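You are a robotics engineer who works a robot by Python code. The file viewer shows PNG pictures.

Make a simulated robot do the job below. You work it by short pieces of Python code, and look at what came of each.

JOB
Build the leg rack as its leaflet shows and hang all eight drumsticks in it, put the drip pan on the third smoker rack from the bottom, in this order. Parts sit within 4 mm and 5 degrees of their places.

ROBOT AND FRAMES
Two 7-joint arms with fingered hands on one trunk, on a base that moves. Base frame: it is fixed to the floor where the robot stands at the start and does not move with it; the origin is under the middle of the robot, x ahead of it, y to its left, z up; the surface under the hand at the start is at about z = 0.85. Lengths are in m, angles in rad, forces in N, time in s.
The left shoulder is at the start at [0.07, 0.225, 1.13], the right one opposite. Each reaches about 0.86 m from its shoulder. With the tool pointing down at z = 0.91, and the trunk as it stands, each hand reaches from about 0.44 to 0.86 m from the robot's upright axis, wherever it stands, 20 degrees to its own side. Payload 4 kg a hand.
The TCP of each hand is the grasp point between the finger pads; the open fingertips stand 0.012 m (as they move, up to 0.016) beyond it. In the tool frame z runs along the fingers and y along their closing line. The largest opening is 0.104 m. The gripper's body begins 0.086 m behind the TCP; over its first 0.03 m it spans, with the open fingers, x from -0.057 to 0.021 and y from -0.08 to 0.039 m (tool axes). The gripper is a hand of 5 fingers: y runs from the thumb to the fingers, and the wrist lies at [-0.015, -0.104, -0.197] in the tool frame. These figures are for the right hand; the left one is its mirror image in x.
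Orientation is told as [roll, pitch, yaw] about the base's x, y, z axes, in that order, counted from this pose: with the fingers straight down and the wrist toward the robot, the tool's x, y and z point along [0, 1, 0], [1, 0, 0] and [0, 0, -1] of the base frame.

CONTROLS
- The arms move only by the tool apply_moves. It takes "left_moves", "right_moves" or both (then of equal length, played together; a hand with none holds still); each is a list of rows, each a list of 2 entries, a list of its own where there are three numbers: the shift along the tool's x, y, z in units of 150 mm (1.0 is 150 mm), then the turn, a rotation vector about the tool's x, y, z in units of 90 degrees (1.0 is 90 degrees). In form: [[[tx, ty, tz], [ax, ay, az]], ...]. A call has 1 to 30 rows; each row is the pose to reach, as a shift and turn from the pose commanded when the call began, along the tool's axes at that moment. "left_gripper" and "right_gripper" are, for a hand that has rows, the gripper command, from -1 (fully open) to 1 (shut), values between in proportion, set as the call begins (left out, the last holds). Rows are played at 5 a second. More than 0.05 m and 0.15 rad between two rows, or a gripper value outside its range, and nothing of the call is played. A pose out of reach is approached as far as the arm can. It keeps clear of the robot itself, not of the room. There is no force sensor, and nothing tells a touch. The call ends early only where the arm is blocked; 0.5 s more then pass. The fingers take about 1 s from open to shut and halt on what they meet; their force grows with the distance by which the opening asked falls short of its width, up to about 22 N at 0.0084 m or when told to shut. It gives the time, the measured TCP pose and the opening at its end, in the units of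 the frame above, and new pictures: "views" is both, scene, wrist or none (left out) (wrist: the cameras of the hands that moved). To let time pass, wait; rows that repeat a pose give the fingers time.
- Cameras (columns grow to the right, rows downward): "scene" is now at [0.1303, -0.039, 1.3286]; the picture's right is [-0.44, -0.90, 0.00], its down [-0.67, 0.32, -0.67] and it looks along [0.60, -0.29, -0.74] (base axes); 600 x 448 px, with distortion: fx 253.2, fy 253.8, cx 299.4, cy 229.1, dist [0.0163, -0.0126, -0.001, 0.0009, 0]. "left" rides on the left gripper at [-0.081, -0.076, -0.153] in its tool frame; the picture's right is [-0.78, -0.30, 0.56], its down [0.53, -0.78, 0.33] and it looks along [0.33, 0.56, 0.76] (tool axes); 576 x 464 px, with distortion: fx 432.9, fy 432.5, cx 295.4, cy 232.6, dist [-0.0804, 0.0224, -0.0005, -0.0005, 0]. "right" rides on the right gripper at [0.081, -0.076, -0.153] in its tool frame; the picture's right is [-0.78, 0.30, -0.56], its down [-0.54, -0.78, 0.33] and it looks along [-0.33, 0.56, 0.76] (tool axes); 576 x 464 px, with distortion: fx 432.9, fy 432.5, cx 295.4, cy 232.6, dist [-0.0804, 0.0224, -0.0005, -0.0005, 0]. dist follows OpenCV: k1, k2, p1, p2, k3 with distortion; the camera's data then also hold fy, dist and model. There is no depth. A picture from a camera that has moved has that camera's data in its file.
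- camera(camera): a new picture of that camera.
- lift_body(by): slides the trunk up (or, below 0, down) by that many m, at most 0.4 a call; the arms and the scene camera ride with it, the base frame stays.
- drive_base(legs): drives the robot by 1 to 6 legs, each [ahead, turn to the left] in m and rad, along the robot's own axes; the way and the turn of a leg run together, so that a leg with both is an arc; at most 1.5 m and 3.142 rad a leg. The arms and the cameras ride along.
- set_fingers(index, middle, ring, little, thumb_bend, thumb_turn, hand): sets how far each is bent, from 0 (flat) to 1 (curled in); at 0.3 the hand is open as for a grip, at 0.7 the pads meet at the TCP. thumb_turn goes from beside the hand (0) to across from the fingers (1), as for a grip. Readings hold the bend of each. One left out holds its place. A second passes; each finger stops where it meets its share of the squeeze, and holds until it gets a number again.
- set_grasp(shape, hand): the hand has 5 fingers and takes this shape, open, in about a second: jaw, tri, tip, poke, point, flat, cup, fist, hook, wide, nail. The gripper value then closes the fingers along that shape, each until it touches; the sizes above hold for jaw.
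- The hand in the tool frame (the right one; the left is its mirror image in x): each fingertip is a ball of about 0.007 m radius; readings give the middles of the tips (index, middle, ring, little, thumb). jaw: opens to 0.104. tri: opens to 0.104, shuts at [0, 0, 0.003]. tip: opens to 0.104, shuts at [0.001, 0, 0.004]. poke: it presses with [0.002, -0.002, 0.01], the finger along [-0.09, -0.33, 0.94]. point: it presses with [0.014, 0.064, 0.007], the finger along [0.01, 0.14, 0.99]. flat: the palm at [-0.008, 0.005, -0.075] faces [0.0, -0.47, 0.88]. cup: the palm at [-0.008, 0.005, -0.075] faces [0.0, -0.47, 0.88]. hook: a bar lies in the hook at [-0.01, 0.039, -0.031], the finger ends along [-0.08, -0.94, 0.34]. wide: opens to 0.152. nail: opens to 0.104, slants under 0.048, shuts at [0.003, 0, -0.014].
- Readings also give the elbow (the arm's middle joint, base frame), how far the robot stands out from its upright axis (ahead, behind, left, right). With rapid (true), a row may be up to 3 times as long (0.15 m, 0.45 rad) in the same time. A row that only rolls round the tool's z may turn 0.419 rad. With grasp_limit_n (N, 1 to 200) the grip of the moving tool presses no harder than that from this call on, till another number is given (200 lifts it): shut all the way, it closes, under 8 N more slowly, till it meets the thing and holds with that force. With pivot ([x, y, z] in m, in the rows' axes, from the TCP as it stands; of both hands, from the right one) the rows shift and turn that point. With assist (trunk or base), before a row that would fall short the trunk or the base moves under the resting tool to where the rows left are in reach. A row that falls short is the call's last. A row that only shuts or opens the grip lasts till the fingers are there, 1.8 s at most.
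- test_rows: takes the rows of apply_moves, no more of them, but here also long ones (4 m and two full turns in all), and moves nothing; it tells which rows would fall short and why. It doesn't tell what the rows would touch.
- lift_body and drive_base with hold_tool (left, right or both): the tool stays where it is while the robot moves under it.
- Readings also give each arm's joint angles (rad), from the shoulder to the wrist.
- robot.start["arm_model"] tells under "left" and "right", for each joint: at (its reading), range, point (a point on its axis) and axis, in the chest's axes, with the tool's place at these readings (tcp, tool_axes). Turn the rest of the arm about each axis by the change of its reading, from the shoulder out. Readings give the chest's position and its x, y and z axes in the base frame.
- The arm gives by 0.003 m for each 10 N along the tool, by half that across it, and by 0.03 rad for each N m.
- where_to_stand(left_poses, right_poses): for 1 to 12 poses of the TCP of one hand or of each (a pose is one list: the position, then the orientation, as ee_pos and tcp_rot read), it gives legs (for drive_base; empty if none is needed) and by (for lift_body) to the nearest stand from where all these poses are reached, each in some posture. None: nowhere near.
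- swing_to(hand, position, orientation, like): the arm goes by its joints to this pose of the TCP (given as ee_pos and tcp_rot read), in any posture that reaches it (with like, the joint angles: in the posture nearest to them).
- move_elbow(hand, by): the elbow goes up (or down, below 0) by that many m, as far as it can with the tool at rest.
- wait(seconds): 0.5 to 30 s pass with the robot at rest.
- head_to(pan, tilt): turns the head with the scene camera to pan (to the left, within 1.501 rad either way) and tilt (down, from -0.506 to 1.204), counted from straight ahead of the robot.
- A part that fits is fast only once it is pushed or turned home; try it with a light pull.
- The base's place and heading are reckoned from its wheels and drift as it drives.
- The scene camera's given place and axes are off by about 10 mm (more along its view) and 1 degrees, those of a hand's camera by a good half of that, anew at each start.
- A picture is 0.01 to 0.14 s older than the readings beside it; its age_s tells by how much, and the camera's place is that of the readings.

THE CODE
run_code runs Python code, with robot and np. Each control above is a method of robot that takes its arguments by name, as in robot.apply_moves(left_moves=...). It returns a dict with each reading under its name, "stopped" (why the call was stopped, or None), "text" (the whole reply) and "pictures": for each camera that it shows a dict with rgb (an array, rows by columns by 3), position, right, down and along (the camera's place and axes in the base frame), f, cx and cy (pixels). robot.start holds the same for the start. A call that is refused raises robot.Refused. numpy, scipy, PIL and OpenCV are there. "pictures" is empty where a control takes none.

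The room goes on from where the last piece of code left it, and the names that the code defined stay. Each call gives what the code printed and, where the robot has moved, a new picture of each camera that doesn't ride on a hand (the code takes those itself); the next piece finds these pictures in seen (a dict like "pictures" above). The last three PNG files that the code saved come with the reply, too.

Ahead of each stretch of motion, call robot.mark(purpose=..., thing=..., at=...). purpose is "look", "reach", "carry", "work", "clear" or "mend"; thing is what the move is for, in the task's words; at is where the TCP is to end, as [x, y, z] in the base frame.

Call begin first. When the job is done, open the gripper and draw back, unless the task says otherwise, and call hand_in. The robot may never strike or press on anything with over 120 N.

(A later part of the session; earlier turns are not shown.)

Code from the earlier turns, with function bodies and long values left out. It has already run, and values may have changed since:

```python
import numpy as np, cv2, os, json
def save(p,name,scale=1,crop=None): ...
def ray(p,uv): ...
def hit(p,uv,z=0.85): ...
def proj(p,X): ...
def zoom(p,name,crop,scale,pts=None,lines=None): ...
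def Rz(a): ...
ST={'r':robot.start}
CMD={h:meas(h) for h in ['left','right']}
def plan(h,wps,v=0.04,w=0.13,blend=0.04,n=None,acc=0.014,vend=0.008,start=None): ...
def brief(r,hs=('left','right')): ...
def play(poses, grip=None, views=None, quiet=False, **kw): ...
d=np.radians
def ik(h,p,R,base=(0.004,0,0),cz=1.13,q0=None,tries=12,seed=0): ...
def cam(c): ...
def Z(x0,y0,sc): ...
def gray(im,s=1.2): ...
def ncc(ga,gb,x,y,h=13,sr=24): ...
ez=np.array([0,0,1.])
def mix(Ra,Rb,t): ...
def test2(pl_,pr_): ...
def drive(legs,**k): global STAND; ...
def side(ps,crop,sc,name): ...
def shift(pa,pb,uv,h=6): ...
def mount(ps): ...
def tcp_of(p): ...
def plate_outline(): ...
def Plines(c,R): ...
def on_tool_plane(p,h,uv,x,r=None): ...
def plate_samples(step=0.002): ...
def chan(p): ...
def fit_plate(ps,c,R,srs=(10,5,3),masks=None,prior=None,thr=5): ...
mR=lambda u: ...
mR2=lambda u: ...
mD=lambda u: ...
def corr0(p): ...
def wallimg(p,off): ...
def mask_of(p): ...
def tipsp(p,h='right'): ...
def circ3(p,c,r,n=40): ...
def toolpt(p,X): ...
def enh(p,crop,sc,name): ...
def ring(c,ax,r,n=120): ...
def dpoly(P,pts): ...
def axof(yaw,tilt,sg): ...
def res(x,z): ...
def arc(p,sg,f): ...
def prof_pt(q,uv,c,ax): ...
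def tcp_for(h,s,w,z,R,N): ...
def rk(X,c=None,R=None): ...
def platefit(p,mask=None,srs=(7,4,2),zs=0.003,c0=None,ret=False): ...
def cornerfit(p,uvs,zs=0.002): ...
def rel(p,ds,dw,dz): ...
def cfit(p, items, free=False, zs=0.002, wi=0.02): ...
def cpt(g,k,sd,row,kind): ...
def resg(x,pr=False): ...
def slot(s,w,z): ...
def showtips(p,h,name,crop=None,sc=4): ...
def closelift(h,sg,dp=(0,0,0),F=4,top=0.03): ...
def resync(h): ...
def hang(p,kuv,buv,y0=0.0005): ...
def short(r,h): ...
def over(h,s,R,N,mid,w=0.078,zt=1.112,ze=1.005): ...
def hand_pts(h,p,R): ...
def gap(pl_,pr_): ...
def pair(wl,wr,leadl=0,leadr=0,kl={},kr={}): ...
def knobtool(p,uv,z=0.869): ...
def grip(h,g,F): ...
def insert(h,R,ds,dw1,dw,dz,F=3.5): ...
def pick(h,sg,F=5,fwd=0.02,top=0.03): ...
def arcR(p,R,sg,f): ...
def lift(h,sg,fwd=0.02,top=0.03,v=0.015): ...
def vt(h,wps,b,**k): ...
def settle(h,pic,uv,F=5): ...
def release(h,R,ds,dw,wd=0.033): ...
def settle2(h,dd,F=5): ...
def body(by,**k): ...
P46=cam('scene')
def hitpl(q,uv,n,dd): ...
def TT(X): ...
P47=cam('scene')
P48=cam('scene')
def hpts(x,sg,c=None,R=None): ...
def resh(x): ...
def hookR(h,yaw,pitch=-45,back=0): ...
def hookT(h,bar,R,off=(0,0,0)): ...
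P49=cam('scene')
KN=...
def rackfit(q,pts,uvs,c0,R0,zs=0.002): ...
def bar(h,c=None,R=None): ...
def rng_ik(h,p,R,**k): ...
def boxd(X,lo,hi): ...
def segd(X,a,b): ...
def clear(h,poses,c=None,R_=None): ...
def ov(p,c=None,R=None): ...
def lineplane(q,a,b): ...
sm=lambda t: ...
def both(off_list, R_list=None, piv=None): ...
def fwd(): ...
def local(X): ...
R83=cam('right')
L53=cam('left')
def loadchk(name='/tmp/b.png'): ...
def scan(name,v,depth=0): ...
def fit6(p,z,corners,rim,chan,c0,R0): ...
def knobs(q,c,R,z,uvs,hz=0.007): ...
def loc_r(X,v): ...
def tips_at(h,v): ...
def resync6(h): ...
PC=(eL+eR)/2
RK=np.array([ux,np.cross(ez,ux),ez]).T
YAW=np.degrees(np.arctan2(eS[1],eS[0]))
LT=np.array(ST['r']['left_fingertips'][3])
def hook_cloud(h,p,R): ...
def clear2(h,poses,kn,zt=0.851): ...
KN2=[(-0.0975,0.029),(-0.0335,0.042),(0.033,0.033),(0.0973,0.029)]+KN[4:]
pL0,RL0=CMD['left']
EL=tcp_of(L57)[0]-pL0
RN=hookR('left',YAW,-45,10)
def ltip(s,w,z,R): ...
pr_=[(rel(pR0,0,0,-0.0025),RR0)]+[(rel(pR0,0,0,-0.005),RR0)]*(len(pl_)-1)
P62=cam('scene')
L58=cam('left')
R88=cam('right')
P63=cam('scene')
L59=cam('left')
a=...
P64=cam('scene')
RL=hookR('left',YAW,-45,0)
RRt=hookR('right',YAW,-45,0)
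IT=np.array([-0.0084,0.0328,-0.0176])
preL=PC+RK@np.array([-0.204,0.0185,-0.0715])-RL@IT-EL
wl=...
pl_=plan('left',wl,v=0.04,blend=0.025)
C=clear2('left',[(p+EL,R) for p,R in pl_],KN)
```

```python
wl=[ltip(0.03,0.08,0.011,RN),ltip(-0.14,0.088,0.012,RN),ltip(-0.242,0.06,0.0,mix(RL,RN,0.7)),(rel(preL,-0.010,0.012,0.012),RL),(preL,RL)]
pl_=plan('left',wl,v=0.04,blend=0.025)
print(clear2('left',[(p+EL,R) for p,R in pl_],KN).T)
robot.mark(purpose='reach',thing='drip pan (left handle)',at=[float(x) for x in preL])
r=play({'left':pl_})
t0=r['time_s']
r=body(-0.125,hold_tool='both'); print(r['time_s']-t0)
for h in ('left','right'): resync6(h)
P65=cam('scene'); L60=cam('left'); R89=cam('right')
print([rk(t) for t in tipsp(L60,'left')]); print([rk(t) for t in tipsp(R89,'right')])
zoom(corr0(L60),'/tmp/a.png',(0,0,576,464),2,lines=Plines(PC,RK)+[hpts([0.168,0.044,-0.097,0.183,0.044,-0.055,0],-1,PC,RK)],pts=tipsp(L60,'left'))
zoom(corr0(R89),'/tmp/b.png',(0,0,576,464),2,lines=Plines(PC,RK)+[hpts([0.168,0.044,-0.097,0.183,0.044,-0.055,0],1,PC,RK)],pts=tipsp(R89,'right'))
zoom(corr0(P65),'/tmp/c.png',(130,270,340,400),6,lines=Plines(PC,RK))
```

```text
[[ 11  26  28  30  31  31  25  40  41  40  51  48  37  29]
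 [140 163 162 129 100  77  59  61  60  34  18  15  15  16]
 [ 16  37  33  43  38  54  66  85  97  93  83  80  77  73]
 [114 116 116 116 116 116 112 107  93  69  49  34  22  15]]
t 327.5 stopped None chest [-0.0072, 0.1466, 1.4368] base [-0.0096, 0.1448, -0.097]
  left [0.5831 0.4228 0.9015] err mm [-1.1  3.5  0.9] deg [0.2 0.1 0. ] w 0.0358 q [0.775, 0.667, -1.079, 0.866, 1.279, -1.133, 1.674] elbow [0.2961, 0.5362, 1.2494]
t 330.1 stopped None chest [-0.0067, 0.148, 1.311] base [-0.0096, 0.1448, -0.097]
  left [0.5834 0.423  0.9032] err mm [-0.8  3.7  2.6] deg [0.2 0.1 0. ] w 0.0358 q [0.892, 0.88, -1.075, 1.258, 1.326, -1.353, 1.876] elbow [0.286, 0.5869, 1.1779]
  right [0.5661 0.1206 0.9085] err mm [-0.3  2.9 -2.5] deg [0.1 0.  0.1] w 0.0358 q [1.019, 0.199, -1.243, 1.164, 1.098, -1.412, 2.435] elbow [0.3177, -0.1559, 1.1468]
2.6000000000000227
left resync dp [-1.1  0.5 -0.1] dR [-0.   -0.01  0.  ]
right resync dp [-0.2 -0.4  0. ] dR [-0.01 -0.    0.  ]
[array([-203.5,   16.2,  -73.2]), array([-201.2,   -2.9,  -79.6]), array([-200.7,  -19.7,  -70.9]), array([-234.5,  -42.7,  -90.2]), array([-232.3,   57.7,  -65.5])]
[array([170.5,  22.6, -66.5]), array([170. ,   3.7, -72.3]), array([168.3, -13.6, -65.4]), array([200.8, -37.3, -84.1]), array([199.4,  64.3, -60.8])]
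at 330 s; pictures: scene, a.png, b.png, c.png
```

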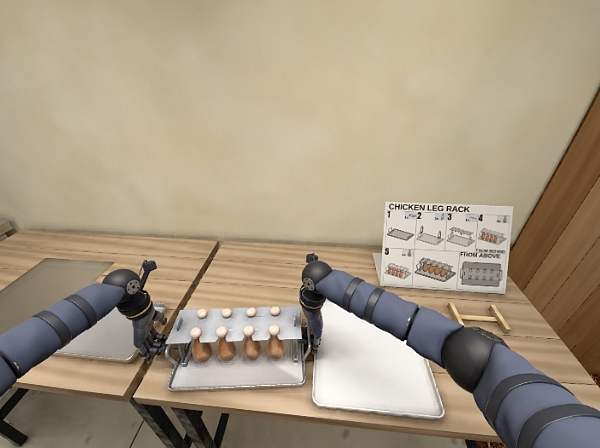

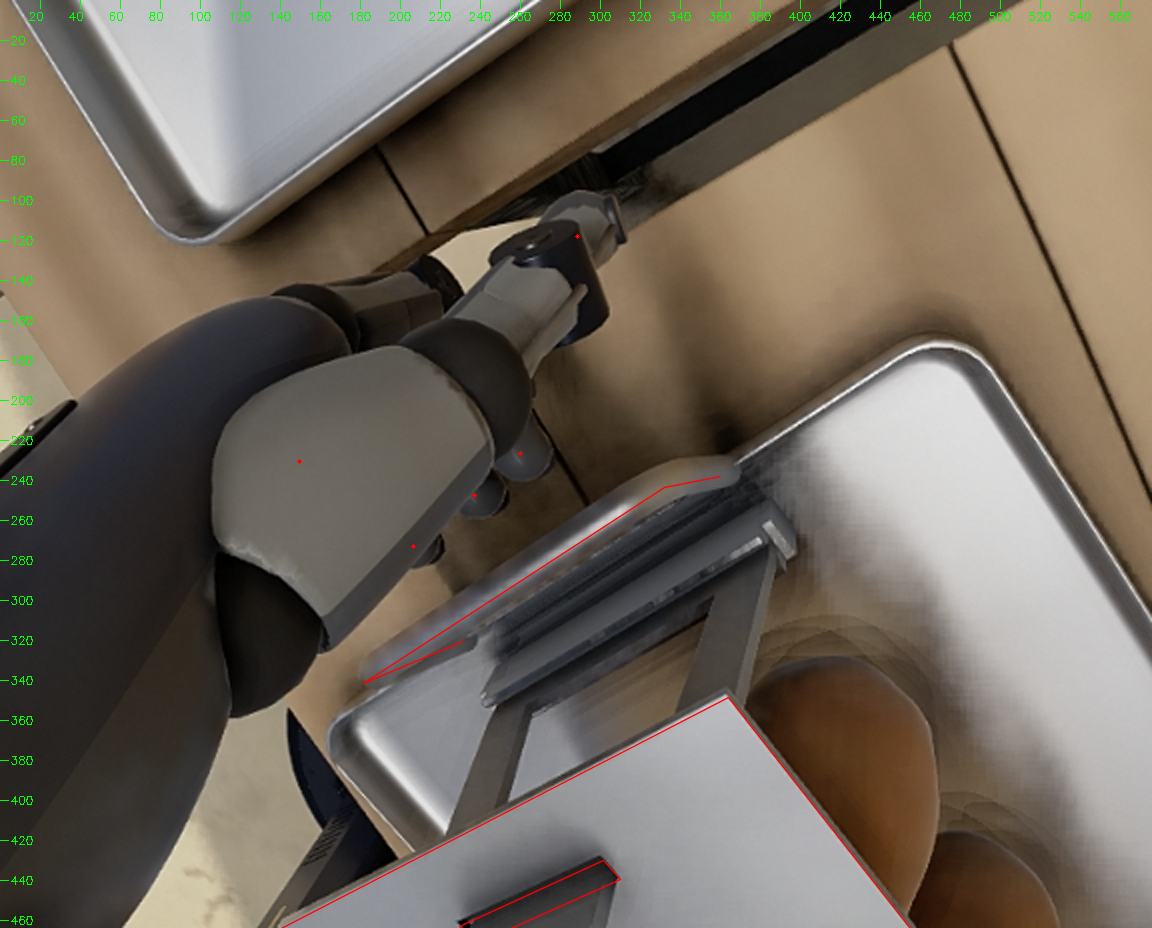

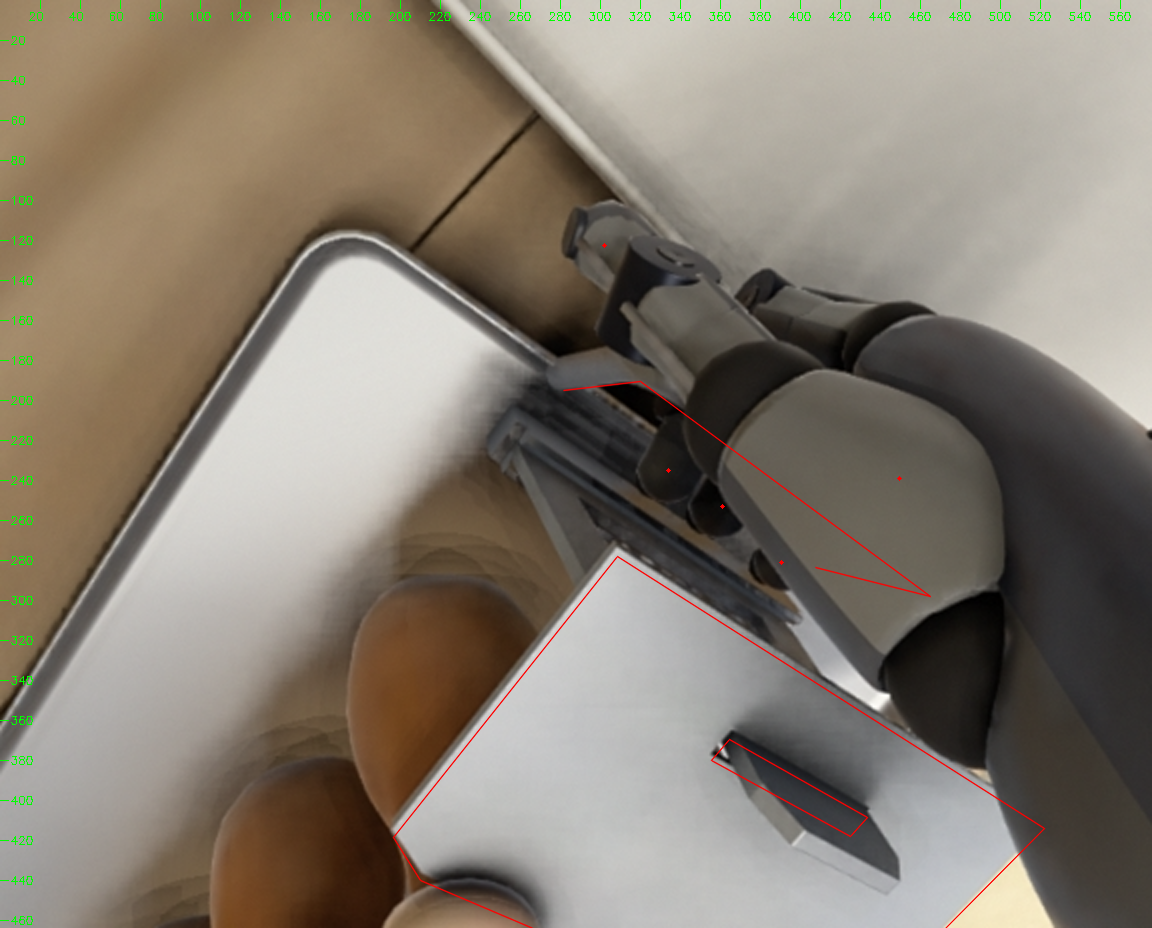

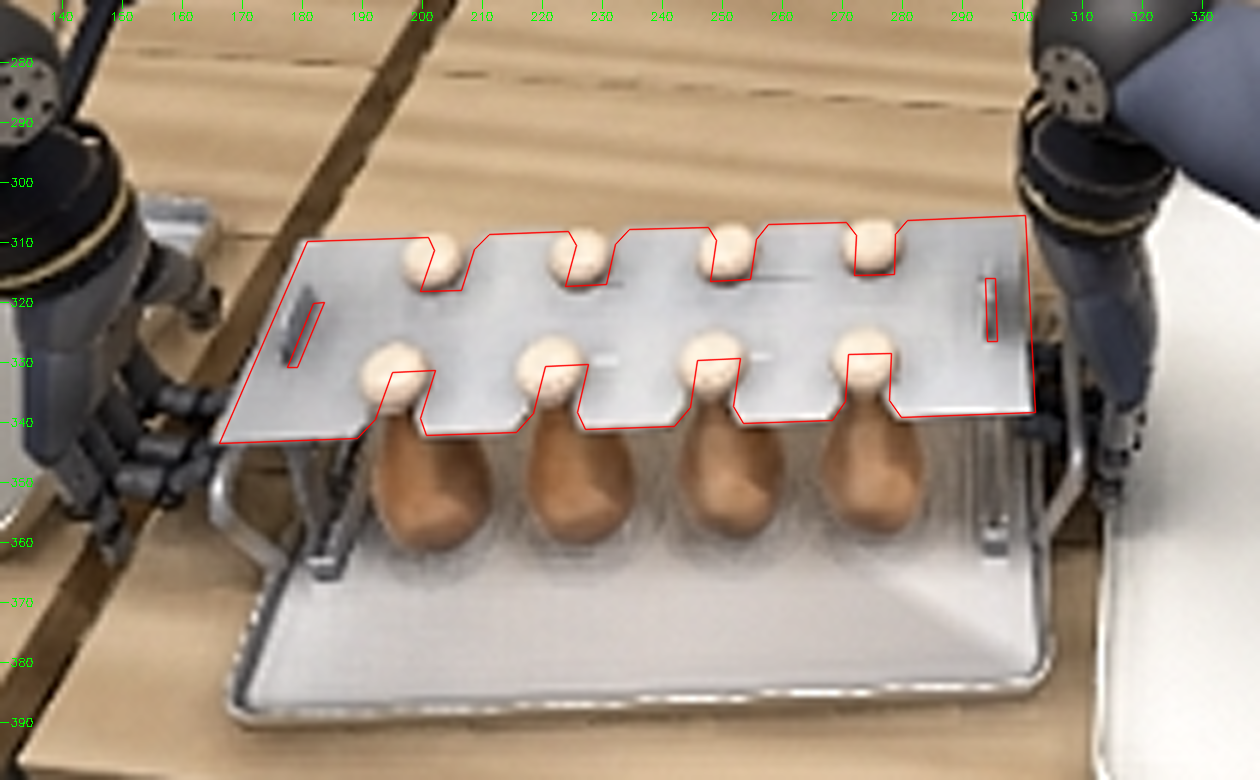

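```python
pL0,RL0=CMD['left']; pR0,RR0=CMD['right']
pl_=[(rel(pL0,a,b_,c),RL) for a,b_,c in ((0.008,0.002,0),(0.022,0.003,0),(0.034,0.003,0),(0.038,0.003,0.005),(0.038,0.003,0.011))]
pr_=[(rel(pR0,a,b_,c),mix(RR0,RRt,k)) for a,b_,c,k in ((0,0,0,0.2),(0,0,0,0.4),(-0.001,0,0,0.6),(-0.002,-0.001,0.002,0.8),(-0.003,-0.001,0.005,1))]
pL1,pR1=pl_[-1][0],pr_[-1][0]
f_,l_=fwd(); Dl=-l_*local(PC)[1]+f_*(0.56-local(PC)[0])
n=20; t=np.arange(1,n+1)/n
zz=[0.0035*k for k in range(1,4)]+list(0.0105+0.195*sm(t)+0.0035*n*(t**3-2*t**2+t))
xy=[0,0,0]+[sm(np.clip((x-0.15)/0.85,0,1)) for x in t]
for z_,k in zip(zz,xy):
    pl_.append((pL1+ez*z_+Dl*k,RL)); pr_.append((pR1+ez*z_+Dl*k,RRt))
print(np.round(np.diff(zz)*1000,1)); test2(pl_,pr_)
robot.mark(purpose='carry',thing='drip pan with the loaded leg rack',at=[float(x) for x in pr_[-1][0]])
r=play({'left':pl_,'right':pr_})
P66=cam('scene'); L53_,R83_=L53,R83
L53=cam('left'); R83=cam('right')
for h in ('left','right'): print(r[h+'_bend'],r[h+'_fingertips'][:3])
zoom(P66,'/tmp/a.png',(205,238,390,348),7)
side([L53,R83],(0,0,576,464),1.1,'/tmp/b.png')
```

```text
[ 3.5  3.5  4.6  6.6  8.3  9.8 11.1 12.1 12.9 13.4 13.7 13.8 13.6 13.2 12.6 11.7 10.5  9.1  7.5  5.7  3.6  1.2]
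28 ['every row is in reach']
t 336.1 stopped None chest [-0.0034, 0.1483, 1.3116] base [-0.0096, 0.1448, -0.097]
  left [0.5734 0.2174 1.116 ] err mm [ 3.1  1.3 -0.9] deg [-0.8  0.   0.1] w 0.0353 q [1.239, 0.602, -1.019, 1.564, 1.381, -1.794, 2.457] elbow [0.3687, 0.513, 1.2318]
  right [ 0.5543 -0.0428  1.1155] err mm [ 2.   2.4 -6.1] deg [ 0.7 -0.  -0. ] w 0.035 q [1.246, 0.609, -1.018, 1.52, 1.384, -1.796, 2.363] elbow [0.2896, -0.2829, 1.2297]
[0.57, 0.53, 0.55, 0.14, 0.77, 0.14] [[-0.0082, 0.0352, -0.0159], [0.0111, 0.0367, -0.0101], [0.0296, 0.0338, -0.015]]
[0.57, 0.52, 0.55, 0.15, 0.33, 0.14] [[0.0088, 0.0349, -0.0165], [-0.0108, 0.0369, -0.0119], [-0.0276, 0.0337, -0.015]]
at 336 s; pictures: scene, a.png, b.png
```

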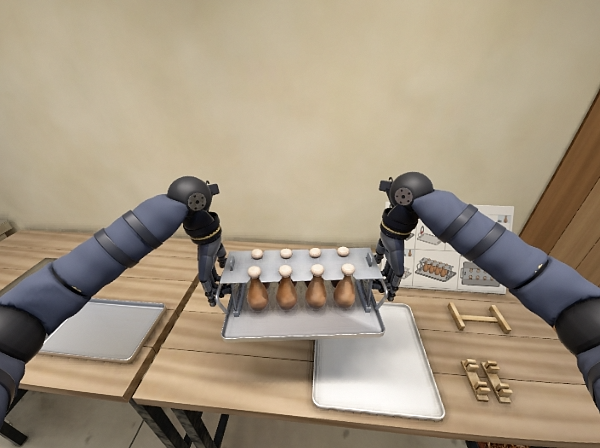

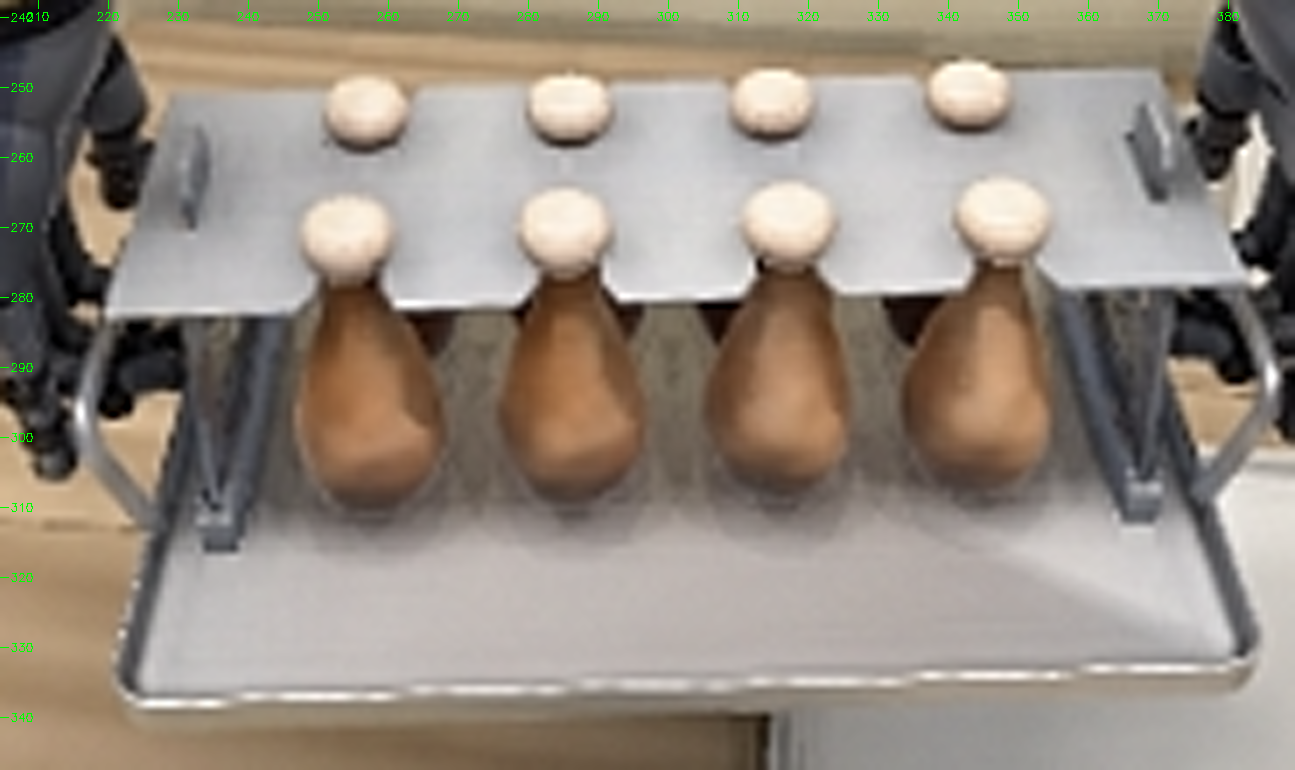

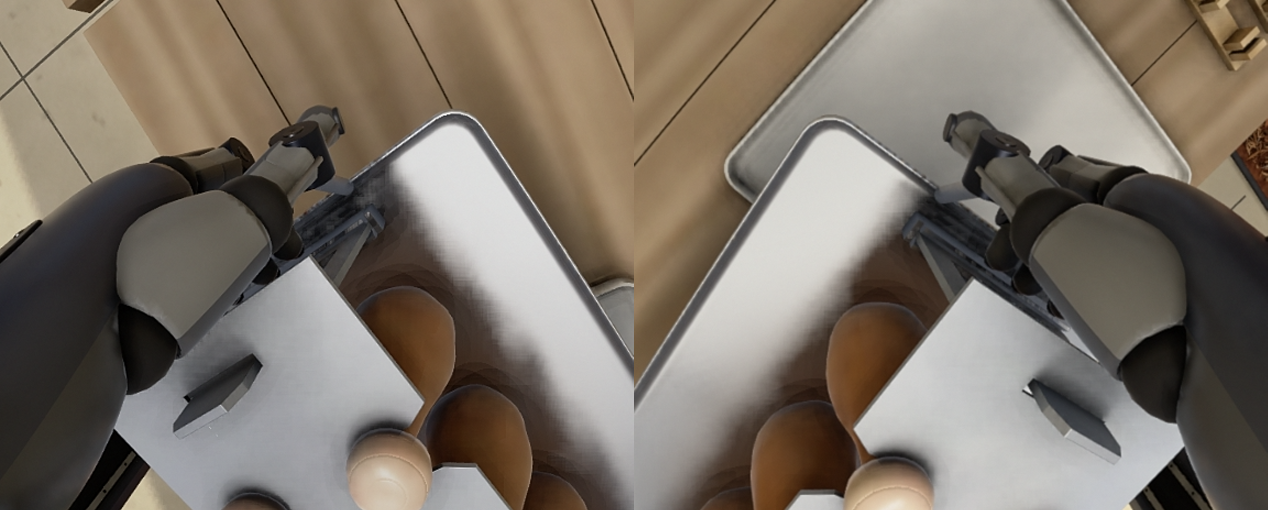

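```python
q46,q48,q49=corr0(P46),corr0(P48),corr0(P49); z=Z(0,0,2)
def tri2(obs):
    A=np.zeros((3,3)); b=np.zeros(3)
    for q,u in obs:
        d_=ray(q,u); d_=d_/np.linalg.norm(d_); M=np.eye(3)-np.outer(d_,d_); A+=M; b+=M@np.array(q['position'])
    X=np.linalg.solve(A,b); return X,[np.round(proj(q,X)[0]-u,1) for q,u in obs]
for nm,obs in (('door bottom',[(q46,z(1087,635)),(q49,z(1096,665)),(q48,z(293,726))]),
               ('handle up bottom',[(q46,z(1066,338)),(q49,z(1072,345)),(q48,z(140,365))]),
               ('handle low top',[(q46,z(1112,415)),(q49,z(1122,428)),(q48,z(176,466))])):
    X,e=tri2(obs); print(nm,TT(X),e)
for zt in (0.72,0.76,0.8,0.9):
    print(zt,'red',[TT(hit(q48,z(*u),zt)) for u in ((912,843),(783,483),(895,487))],'tub',TT(hit(q48,z(930,556),zt)),'P46 edge',[TT(hit(q46,z(*u),zt)) for u in ((1137,513),(1199,540),(1152,459))])
print('red floor',[TT(hit(q48,z(*u),0)) for u in ((835,890),(818,750))],[TT(hit(q46,z(*u),0)) for u in ((1095,620),(1199,710))])
print('rack3',[TT(hit(q48,Z(100,90,6)(*u),1.255)) for u in ((505,762),(860,615))],'shelf',[TT(hit(q48,Z(100,90,6)(*u),0.87)) for u in ((515,1112),(982,772))])
print('casters',[TT(hit(q48,z(*u),0)) for u in ((342,762),(488,580),(208,728))])
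print(TT(np.r_[ST['r']['robot x, y, heading'][:2],0]),np.degrees(ST['r']['robot x, y, heading'][2])+12.45, ST['r']['stands out'])
save(P47,'/tmp/a.png',2)
```

```text
door bottom [-1.01   0.843  0.942] [array([ 0.4, -1. ]), array([-0.7,  0.6]), array([-0. ,  0.5])]
handle up bottom [-1.056  0.697  1.477] [array([0.7, 0.2]), array([-0.7, -0.5]), array([0.1, 0.3])]
handle low top [-1.013  0.767  1.359] [array([0.6, 0.1]), array([-0.6,  0.6]), array([ 0. , -0.9])]
0.72 red [array([-1.189,  1.791,  0.72 ]), array([-2.759,  1.774,  0.72 ]), array([-2.799,  2.239,  0.72 ])] tub [-2.185  2.162  0.72 ] P46 edge [array([-2.104,  1.849,  0.72 ]), array([-1.888,  1.877,  0.72 ]), array([-2.782,  2.446,  0.72 ])]
0.76 red [array([-1.158,  1.775,  0.76 ]), array([-2.654,  1.758,  0.76 ]), array([-2.693,  2.201,  0.76 ])] tub [-2.107  2.128  0.76 ] P46 edge [array([-2.011,  1.764,  0.76 ]), array([-1.805,  1.791,  0.76 ]), array([-2.657,  2.334,  0.76 ])]
0.8 red [array([-1.127,  1.758,  0.8  ]), array([-2.55 ,  1.742,  0.8  ]), array([-2.586,  2.163,  0.8  ])] tub [-2.03   2.094  0.8  ] P46 edge [array([-1.918,  1.679,  0.8  ]), array([-1.722,  1.704,  0.8  ]), array([-2.532,  2.221,  0.8  ])]
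0.9 red [array([-1.05 ,  1.716,  0.9  ]), array([-2.289,  1.702,  0.9  ]), array([-2.321,  2.069,  0.9  ])] tub [-1.836  2.008  0.9  ] P46 edge [array([-1.685,  1.466,  0.9  ]), array([-1.514,  1.489,  0.9  ]), array([-2.22 ,  1.938,  0.9  ])]
red floor [array([-1.567,  1.846,  0.   ]), array([-2.025,  1.88 , -0.   ])] [array([-2.455,  2.156,  0.   ]), array([-1.885,  2.126,  0.   ])]
rack3 [array([-1.501,  0.676,  1.255]), array([-2.099,  0.697,  1.255])] shelf [array([-1.626,  0.527,  0.87 ]), array([-2.761,  0.576,  0.87 ])]
casters [array([-1.634,  0.249,  0.   ]), array([-2.81 ,  0.273,  0.   ]), array([-1.654, -0.349,  0.   ])]
[-0.041  0.139  0.   ] 6.8923093872310135 [0.642, 0.27, 0.479, 0.48]
at 336 s; pictures: a.png
```

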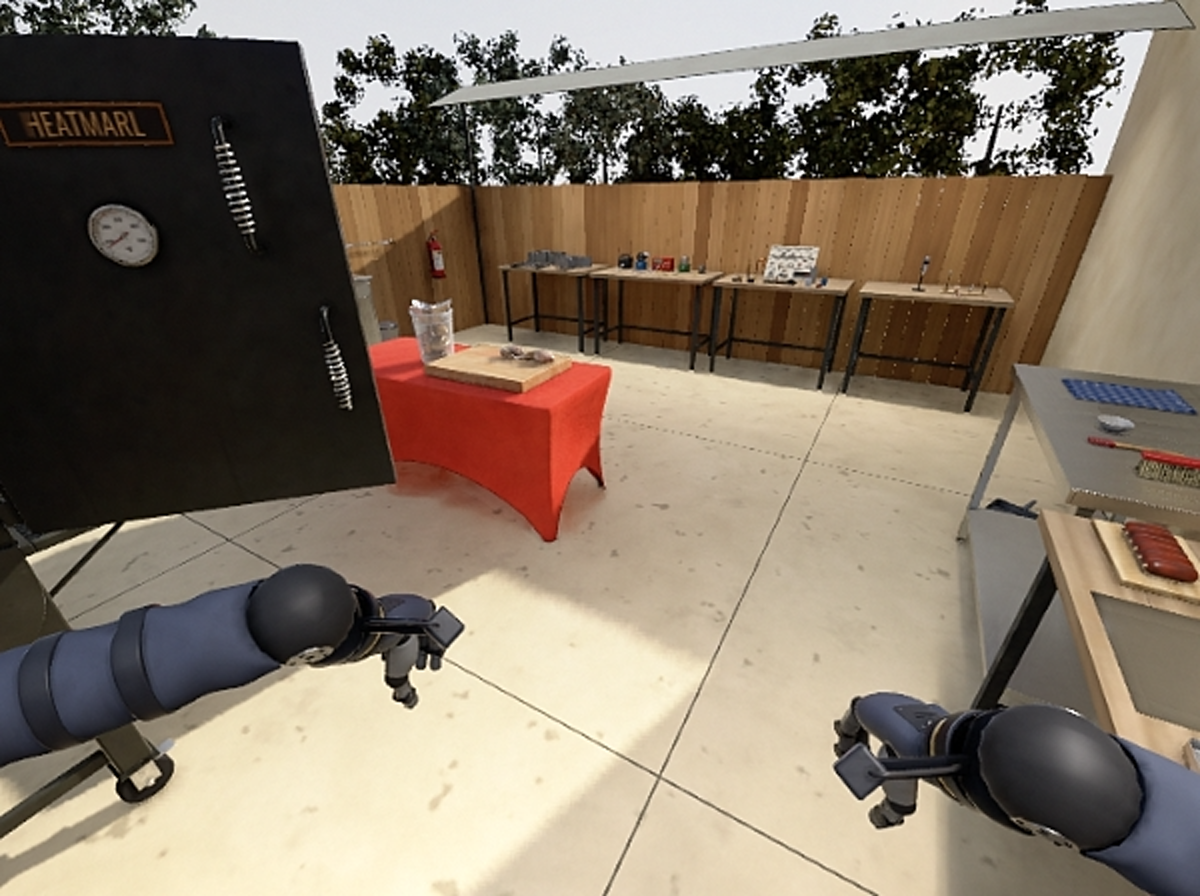

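```python
q47=corr0(P47)
for nm,obs in (('red corner',[(q47,z(549,408)),(q48,z(912,843))]),('tub top',[(q47,z(430,303)),(q48,z(935,452))]),('tub bottom',[(q47,z(437,360)),(q48,z(930,554))]),('door bottom',[(q47,z(395,483)),(q48,z(293,726)),(q49,z(1096,665))]),('door top',[(q47,z(298,42)),(q48,z(117,57))])):
    X,e=tri2(obs); print(nm,TT(X),e)
print('foot',TT(hit(q47,z(549,541),0)),TT(hit(q47,z(603,488),0)))
print('t2',[TT(hit(q47,z(*u),0.851)) for u in ((1040,512),(1110,735))],[TT(hit(q47,z(*u),0)) for u in ((962,540),)])
def arc(p,legs,n=40):
    out=[np.array(p,float)]
    for L,T in legs:
        a,b,ph=out[-1]
        for k in np.arange(1,n+1)/n:
            t=T*k
            if abs(T)<1e-6: out.append(np.array([a+L*k*np.cos(ph),b+L*k*np.sin(ph),ph]))
            else:
                R_=L/T; out.append(np.array([a+R_*(np.sin(ph+t)-np.sin(ph)),b-R_*(np.cos(ph+t)-np.cos(ph)),ph+t]))
    return np.array(out)
UP=np.array([(0.07,0.225,0.10),(0.2,0.31,0.075),(0.335,0.40,0.08),(0.44,0.3,0.06),(0.545,0.2,0.06),(0.66,0.2,0.04),(0.66,0.16,0.02),(0.67,0,0.01),(0,0,0.17)])
UP=np.vstack([UP,UP*[1,-1,1]])
def seg2(X,a,b):
    a=np.array(a,float);b=np.array(b,float); t=np.clip((X-a)@(b-a)/((b-a)@(b-a)),0,1); return np.linalg.norm(X-a-t[:,None]*(b-a),axis=1)
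MAP=dict(door=((-1.61,0.33),(-1.0,0.86)),red=(-1.15,1.77),rack=((-2.3,0.3),(-1.58,0.66)),shelf=((-2.8,0.0),(-1.6,0.57)))
def clr(path,M=None):
    M=M or MAP
    c,s=np.cos(path[:,2])[:,None],np.sin(path[:,2])[:,None]
    X=np.stack([path[:,:1]+c*UP[:,0]-s*UP[:,1],path[:,1:2]+s*UP[:,0]+c*UP[:,1]],-1).reshape(-1,2); rad=np.tile(UP[:,2],len(path))
    door=(seg2(X,*M['door'])-rad-0.03).min(); rack=(boxd(X,*M['rack'])-rad).min()
    red=boxd(path[:,:2],(-2.7,M['red'][1]),(M['red'][0],2.6)).min()-0.29
    return np.array([door,red,rack,0.348-0.29-path[:,0].max()])
P0=np.r_[TT(np.r_[ST['r']['robot x, y, heading'][:2],0])[:2],ST['r']['robot x, y, heading'][2]+d(12.45)]
best=[]
rng=np.random.default_rng(0)
from scipy.optimize import minimize
def cost(x):
    p=arc(P0,[(0,x[0]),(x[1],x[2]),(x[3],x[4])]); c=clr(p)
    return -min(c[0]-0.04,c[1],c[2]-0.02)+2*max(0,abs(p[-1,0]+1.97)-0.02)+2*max(0,x[1]-1.5)+2*max(0,x[3]-1.5)+2*max(0,0.08-c[3])+0.02*x[0]+0.05*abs(p[-1,1]-1.3)
s=minimize(cost,[1.3,1.45,0.9,1.4,1.2],method='Nelder-Mead',options=dict(maxiter=3000)); x=s.x
p=arc(P0,[(0,x[0]),(x[1],x[2]),(x[3],x[4])]); print(x,clr(p)); print([np.round([*p[i,:2],np.degrees(p[i,2])],2) for i in (40,60,80,90,100,110,120)])
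```

```text
red corner [-1.17   1.771  0.766] [array([1.5, 0.8]), array([-2.4, -5.5])]
tub top [-2.094  2.078  1.086] [array([-0.7, -1.3]), array([0.1, 2.4])]
tub bottom [-2.181  2.156  0.736] [array([0.4, 0.5]), array([-0.3, -1.1])]
door bottom [-1.013  0.841  0.941] [array([ 0.9, -0.7]), array([ 0. , -0.1]), array([-1.9,  0.1])]
door top [-1.013  0.841  1.79 ] [array([ 0. , -0.1]), array([0.1, 0.2])]
foot [-1.286  1.848  0.   ] [-1.284  2.438  0.   ]
t2 [array([0.397, 1.565, 0.851]), array([0.371, 0.89 , 0.851])] [array([0.554, 2.806, 0.   ])]
[1.4049 1.2959 1.0483 1.4034 1.0426] [0.0712 0.0312 0.0512 0.0977]
[array([-0.04,  0.14, 87.38]), array([ -0.18,   0.76, 117.42]), array([ -0.61,   1.24, 147.45]), array([ -0.93,   1.39, 162.38]), array([ -1.27,   1.45, 177.32]), array([ -1.62,   1.42, 192.25]), array([ -1.95,   1.3 , 207.19])]
at 336 s; pictures: none, as the robot has not moved
```

```python
def kn_px(p):
    g=p['rgb'].astype(float); out=[]
    for u,v in KPX:
        m=ncc(gray(P66['rgb'],0.6),gray(p['rgb'],0.6),u,v,h=6,sr=8); out.append((np.nan,np.nan) if m is None else np.array(m)-[u,v])
    return np.round(np.array(out).T,1)
KPX=[(257,253),(286,253),(315,252),(343,251),(254,271),(285,270),(317,269),(348,269)]
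def sway(r):
    b=r['robot x, y, heading']; print('lean',np.round(Rz(-b[2])@np.array(r['chest axes'][2]),4),'q4',r['left_joint angles'][3],r['right_joint angles'][3],'TT',TT(np.r_[b[:2],0]),round(np.degrees(b[2])+12.45,1),r['stands out'])
sway(ST['r']); t0=ST['r']['time_s']
robot.mark(purpose='carry',thing='drip pan with the loaded leg rack',at=[0.25,0.65,1.115])
r=drive([[0.0,1.35]]); print(r['time_s']-t0); sway(r)
Pd=r['pictures']['scene']; print(kn_px(Pd))
zoom(Pd,'/tmp/a.png',(205,238,390,348),7)
L61,R90=loadchk()
```

```text
lean [0.0029 0.0002 1.    ] q4 1.564 1.52 TT [-0.041  0.139  0.   ] 6.9 [0.642, 0.27, 0.479, 0.48]
t 352.6 stopped None chest [-0.009, 0.1525, 1.313] base [-0.009, 0.1473, 1.233]
  left [0.0601 0.7293 1.1141] err mm [ 0.1  1.8 -2.8] deg [-0.3 -0.9 -0.1] w 0.0352 q [1.237, 0.604, -1.019, 1.562, 1.381, -1.794, 2.456] elbow [-0.2711, 0.5986, 1.2294]
  right [0.3084 0.6497 1.1157] err mm [-1.1  2.  -5.9] deg [ 0.2  0.8 -0.1] w 0.0351 q [1.248, 0.609, -1.018, 1.518, 1.384, -1.796, 2.363] elbow [0.4821, 0.3361, 1.2344]
[]
16.5
lean [0.003  0.0033 1.    ] q4 1.562 1.518 TT [-0.041  0.142  0.   ] 83.1 [0.642, 0.27, 0.483, 0.477]
[[-1.2 -1.4 -1.5  nan -1.2 -1.4 -1.4 -1.8]
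 [-0.  -0.  -0.1  nan  0.1  0.2 -0.1 -0.5]]
L [array([6.94, 8.9 ]), array([-2.85, -4.77]), None, array([ 4.79, -2.69])]
R [array([-5.69,  6.95]), array([-0.14, 10.11]), None, None]
[0.57, 0.53, 0.55] [0.57, 0.52, 0.55]
at 353 s; pictures: scene, a.png, b.png
```

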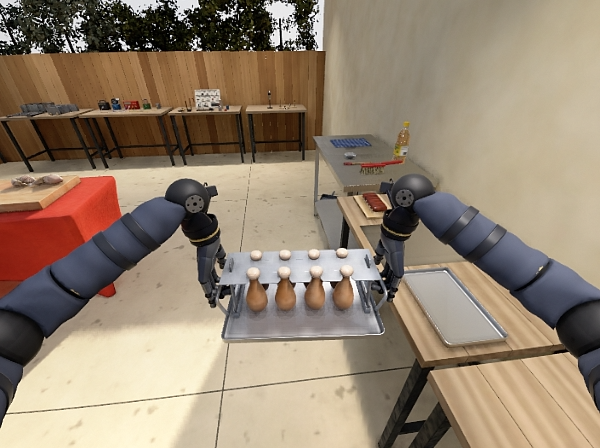

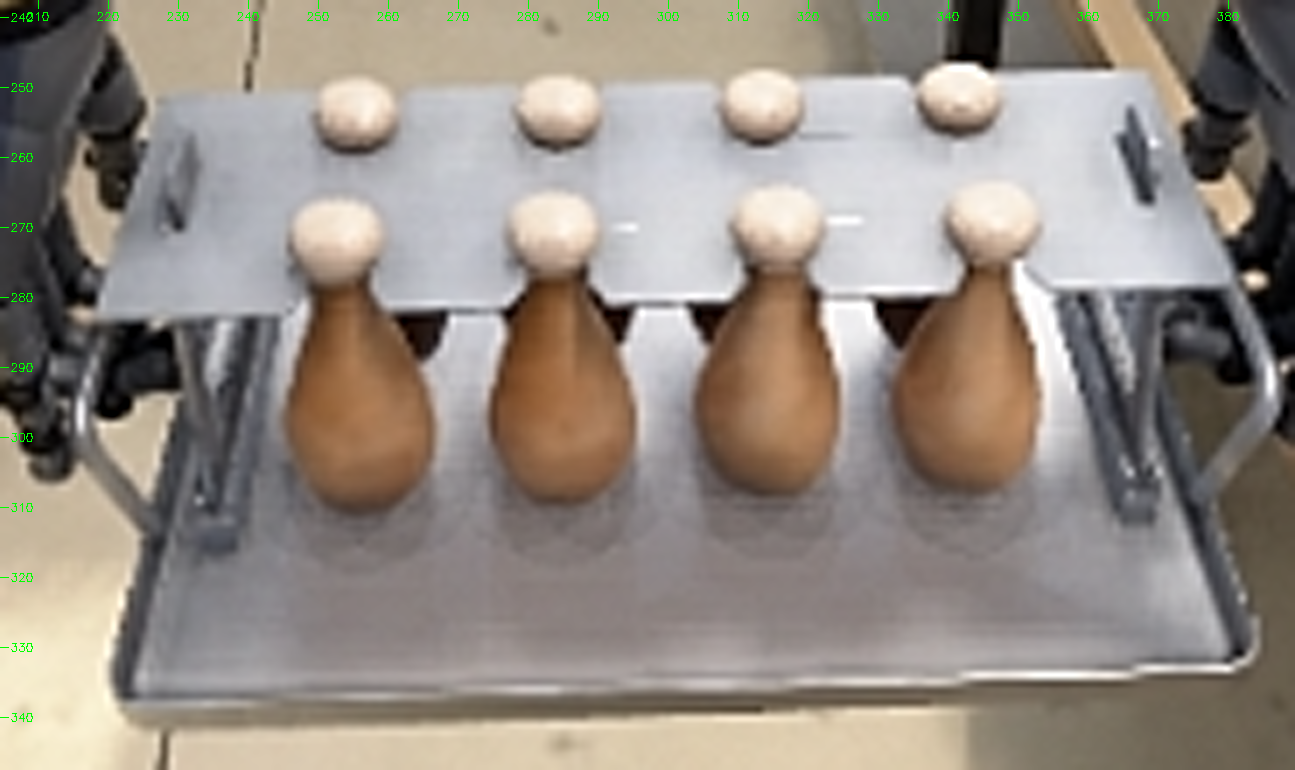

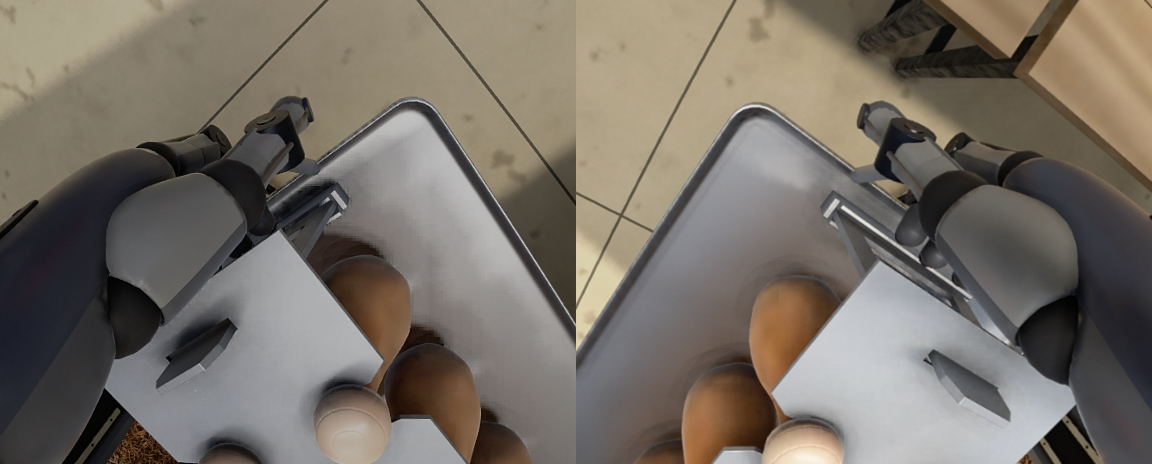

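```python
P67=cam('scene'); q=corr0(P67)
save(P67,'/tmp/a.png',5,(0,150,200,330))
for h in ('left','right'): resync6(h)
brief(ST['r'])
f_,l_=fwd()
for fx,fy in ((0.06,-0.07),(0.08,-0.05),(0.1,0)):
    for h in ('left','right'):
        ss=ik(h,CMD[h][0]+f_*fx+l_*fy,CMD[h][1],base=ST['r']['robot x, y, heading'],cz=1.312,q0=ST['r'][h+'_joint angles'],tries=1); print(fx,fy,h,[(np.round(s[0],2),local(s[1])) for s in ss])
```

```text
left resync dp [ 1.9 -4.8 -2.6] dR [-0.15 -0.83 -0.11]
right resync dp [ 0.5 -5.3 -2.8] dR [ 0.37  0.78 -0.14]
t 352.6 stopped None chest [-0.009, 0.1525, 1.313] base [-0.009, 0.1473, 1.233]
  left [0.0601 0.7293 1.1141] err mm [-1.9  6.6 -0.2] deg [-0.1 -0.1  0. ] w 0.0352 q [1.237, 0.604, -1.019, 1.562, 1.381, -1.794, 2.456] elbow [-0.2711, 0.5986, 1.2294]
  right [0.3084 0.6497 1.1157] err mm [-1.6  7.4 -3. ] deg [-0.2 -0.   0.1] w 0.0351 q [1.248, 0.609, -1.018, 1.518, 1.384, -1.796, 2.363] elbow [0.4821, 0.3361, 1.2344]
0.06 -0.07 left [(array([ 1.33,  0.33, -1.08,  1.21,  1.3 , -1.75,  2.39]), array([0.381, 0.316, 1.245]))]
0.06 -0.07 right [(array([ 1.32,  0.6 , -1.02,  1.19,  1.36, -1.78,  2.06]), array([ 0.345, -0.398,  1.251]))]
0.08 -0.05 left [(array([ 1.35,  0.33, -1.07,  1.11,  1.3 , -1.74,  2.29]), array([0.382, 0.315, 1.251]))]
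0.08 -0.05 right [(array([ 1.35,  0.51, -1.04,  1.07,  1.33, -1.77,  2.04]), array([ 0.361, -0.372,  1.257]))]
0.1 0 left [(array([ 1.37,  0.37, -1.06,  1.  ,  1.3 , -1.73,  2.15]), array([0.379, 0.329, 1.258]))]
0.1 0 right [(array([ 1.39,  0.37, -1.07,  0.93,  1.3 , -1.74,  2.05]), array([ 0.381, -0.327,  1.265]))]
at 353 s; pictures: scene, a.png
```

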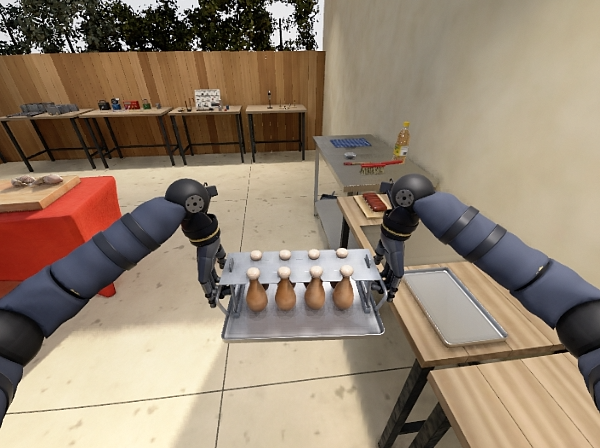

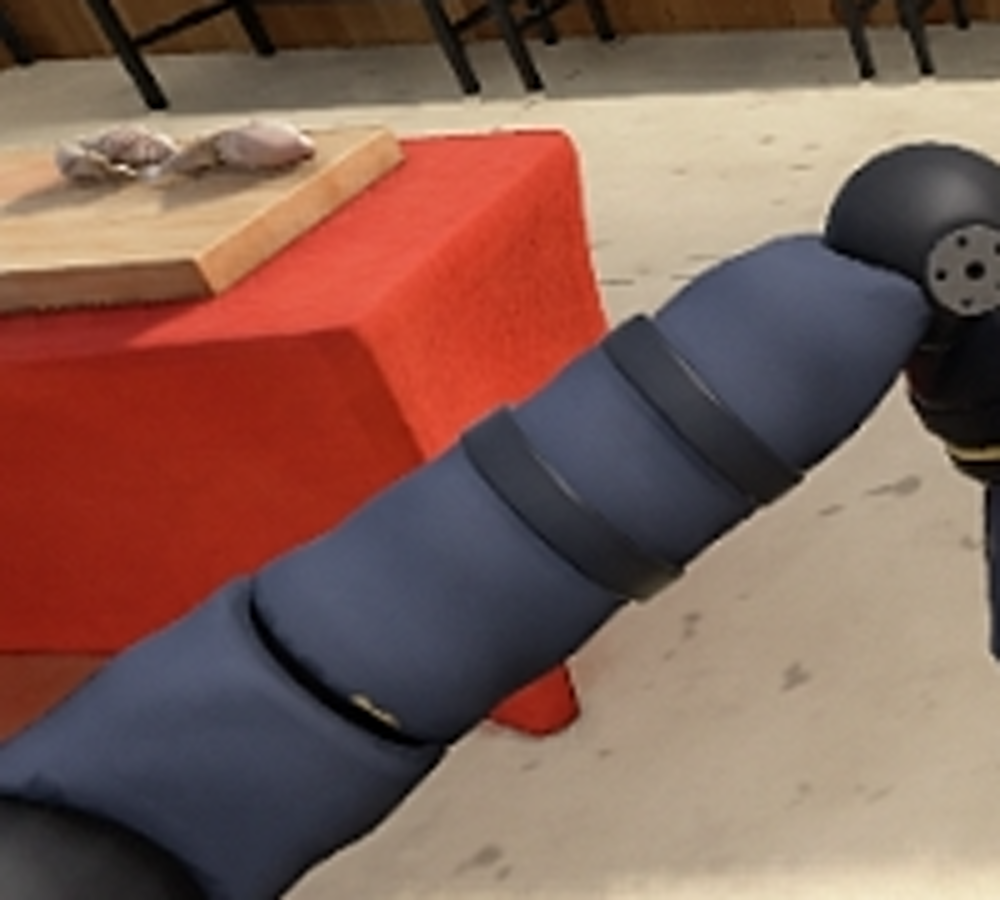

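```python
z5=Z(0,150,5)
print('foot',TT(hit(q,z5(545,735),0)),'old [-1.286 1.848]','corner',TT(hit(q,z5(357,330),0.75)),'old',TT(hit(q47,z(549,408),0.75)),TT(hit(q48,z(912,843),0.75)))
X,e=tri2([(q,z5(200,261)),(q47,z(523,384))]); print(TT(X),e)
UP=np.array([(0.07,0.225,0.10),(0.22,0.27,0.075),(0.382,0.315,0.08),(0.5,0.23,0.06),(0.625,0.15,0.06),(0.74,0.15,0.04),(0.75,-0.05,0.01),(0,0,0.17),(0.07,-0.225,0.10),(0.361,-0.372,0.08),(0.625,-0.25,0.06),(0.74,-0.25,0.04)])
P0=np.r_[TT(np.r_[ST['r']['robot x, y, heading'][:2],0])[:2],ST['r']['robot x, y, heading'][2]+d(12.45)]
MAP['red']=(-1.2,1.80)
def cost(x):
    p=arc(P0,[(x[0],x[1]),(x[2],x[3])]); c=clr(p)
    return -min(c[0]-0.02,c[1],c[2]-0.02)+2*max(0,abs(p[-1,0]+1.95)-0.02)+2*max(0,x[0]-1.5)+2*max(0,x[2]-1.5)+0.05*abs(p[-1,1]-1.3)
s=minimize(cost,[1.35,1.05,1.4,1.1],method='Nelder-Mead',options=dict(maxiter=3000)); x=s.x
p=arc(P0,[(x[0],x[1]),(x[2],x[3])]); print(x,clr(p),clr(p[:41])); print([np.round([*p[i,:2],np.degrees(p[i,2])],2) for i in (20,40,50,60,70,80)])
```

```text
foot [-1.341  1.832  0.   ] old [-1.286 1.848] corner [-1.239  1.791  0.75 ] old [-1.214  1.814  0.75 ] [-1.166  1.779  0.75 ]
[-1.091  1.483  0.985] [array([0.6, 1.2]), array([-0. , -0.8])]
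[1.2334 1.1615 1.4232 0.897 ] [0.1265 0.1065 0.1266 0.0913] [0.1294 0.5979 0.6155 0.0913]
[array([ -0.14,   0.74, 116.37]), array([ -0.56,   1.19, 149.64]), array([ -0.88,   1.33, 162.49]), array([ -1.23,   1.4 , 175.34]), array([ -1.59,   1.39, 188.19]), array([ -1.93,   1.3 , 201.04])]
at 353 s; pictures: none, as the robot has not moved
```

```python
def nominal(h,yaw): return hookR(h,yaw,-45,0)
def yaw_of():
    x=CMD['right'][1][:,0]-CMD['left'][1][:,0]; return np.degrees(np.arctan2(x[1],x[0]))
def carry(D,n,dyaw=0,piv=None,dzR=0):
    y0=yaw_of(); out={}
    piv=(CMD['left'][0]+CMD['right'][0])/2 if piv is None else piv
    for h in ('left','right'):
        p,R=CMD[h]; Rn=nominal(h,y0); sg=1 if h=='right' else -1; hk=np.array([-0.01*sg,0.039,-0.031]); L=[]
        for k in sm(np.arange(1,n+1)/n):
            Rk=mix(R,Rn,k); Q=Rz(d(dyaw)*k); b_=piv+Q@(p+R@hk-piv)+D*k+(ez*dzR*k if h=='right' else 0)
            L.append((b_-Q@Rk@hk,Q@Rk))
        out[h]=L
    return out
PS=carry(f_*0.08-l_*0.05+ez*0.005,10); test2(PS['left'],PS['right'])
robot.mark(purpose='carry',thing='drip pan with the loaded leg rack',at=[-0.7,1.8,1.12])
r=play(PS); sway(r); print(local(r['left_elbow']),local(r['right_elbow']))
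P66=cam('scene'); L53=cam('left'); R83=cam('right')
zoom(P66,'/tmp/a.png',(230,205,415,315),7)
```

```text
10 ['every row is in reach']
t 355.7 stopped None chest [-0.0064, 0.1514, 1.3115] base [-0.009, 0.1473, 1.233]
  left [0.137  0.7875 1.1164] err mm [ 1.3  5.9 -2.1] deg [-0.4 -1.1 -0.3] w 0.035 q [1.353, 0.325, -1.061, 1.094, 1.295, -1.744, 2.278] elbow [-0.1805, 0.6143, 1.2532]
  right [0.3854 0.7077 1.117 ] err mm [ 1.8  6.4 -6. ] deg [0.3 1.2 0. ] w 0.035 q [1.347, 0.504, -1.028, 1.058, 1.325, -1.77, 2.026] elbow [0.4613, 0.3674, 1.2591]
lean [ 0.0031 -0.0003  1.    ] q4 1.094 1.058 TT [-0.041  0.142  0.   ] 83.1 [0.722, 0.27, 0.394, 0.448]
[0.384 0.317 1.253] [ 0.364 -0.371  1.259]
at 356 s; pictures: scene, a.png
```

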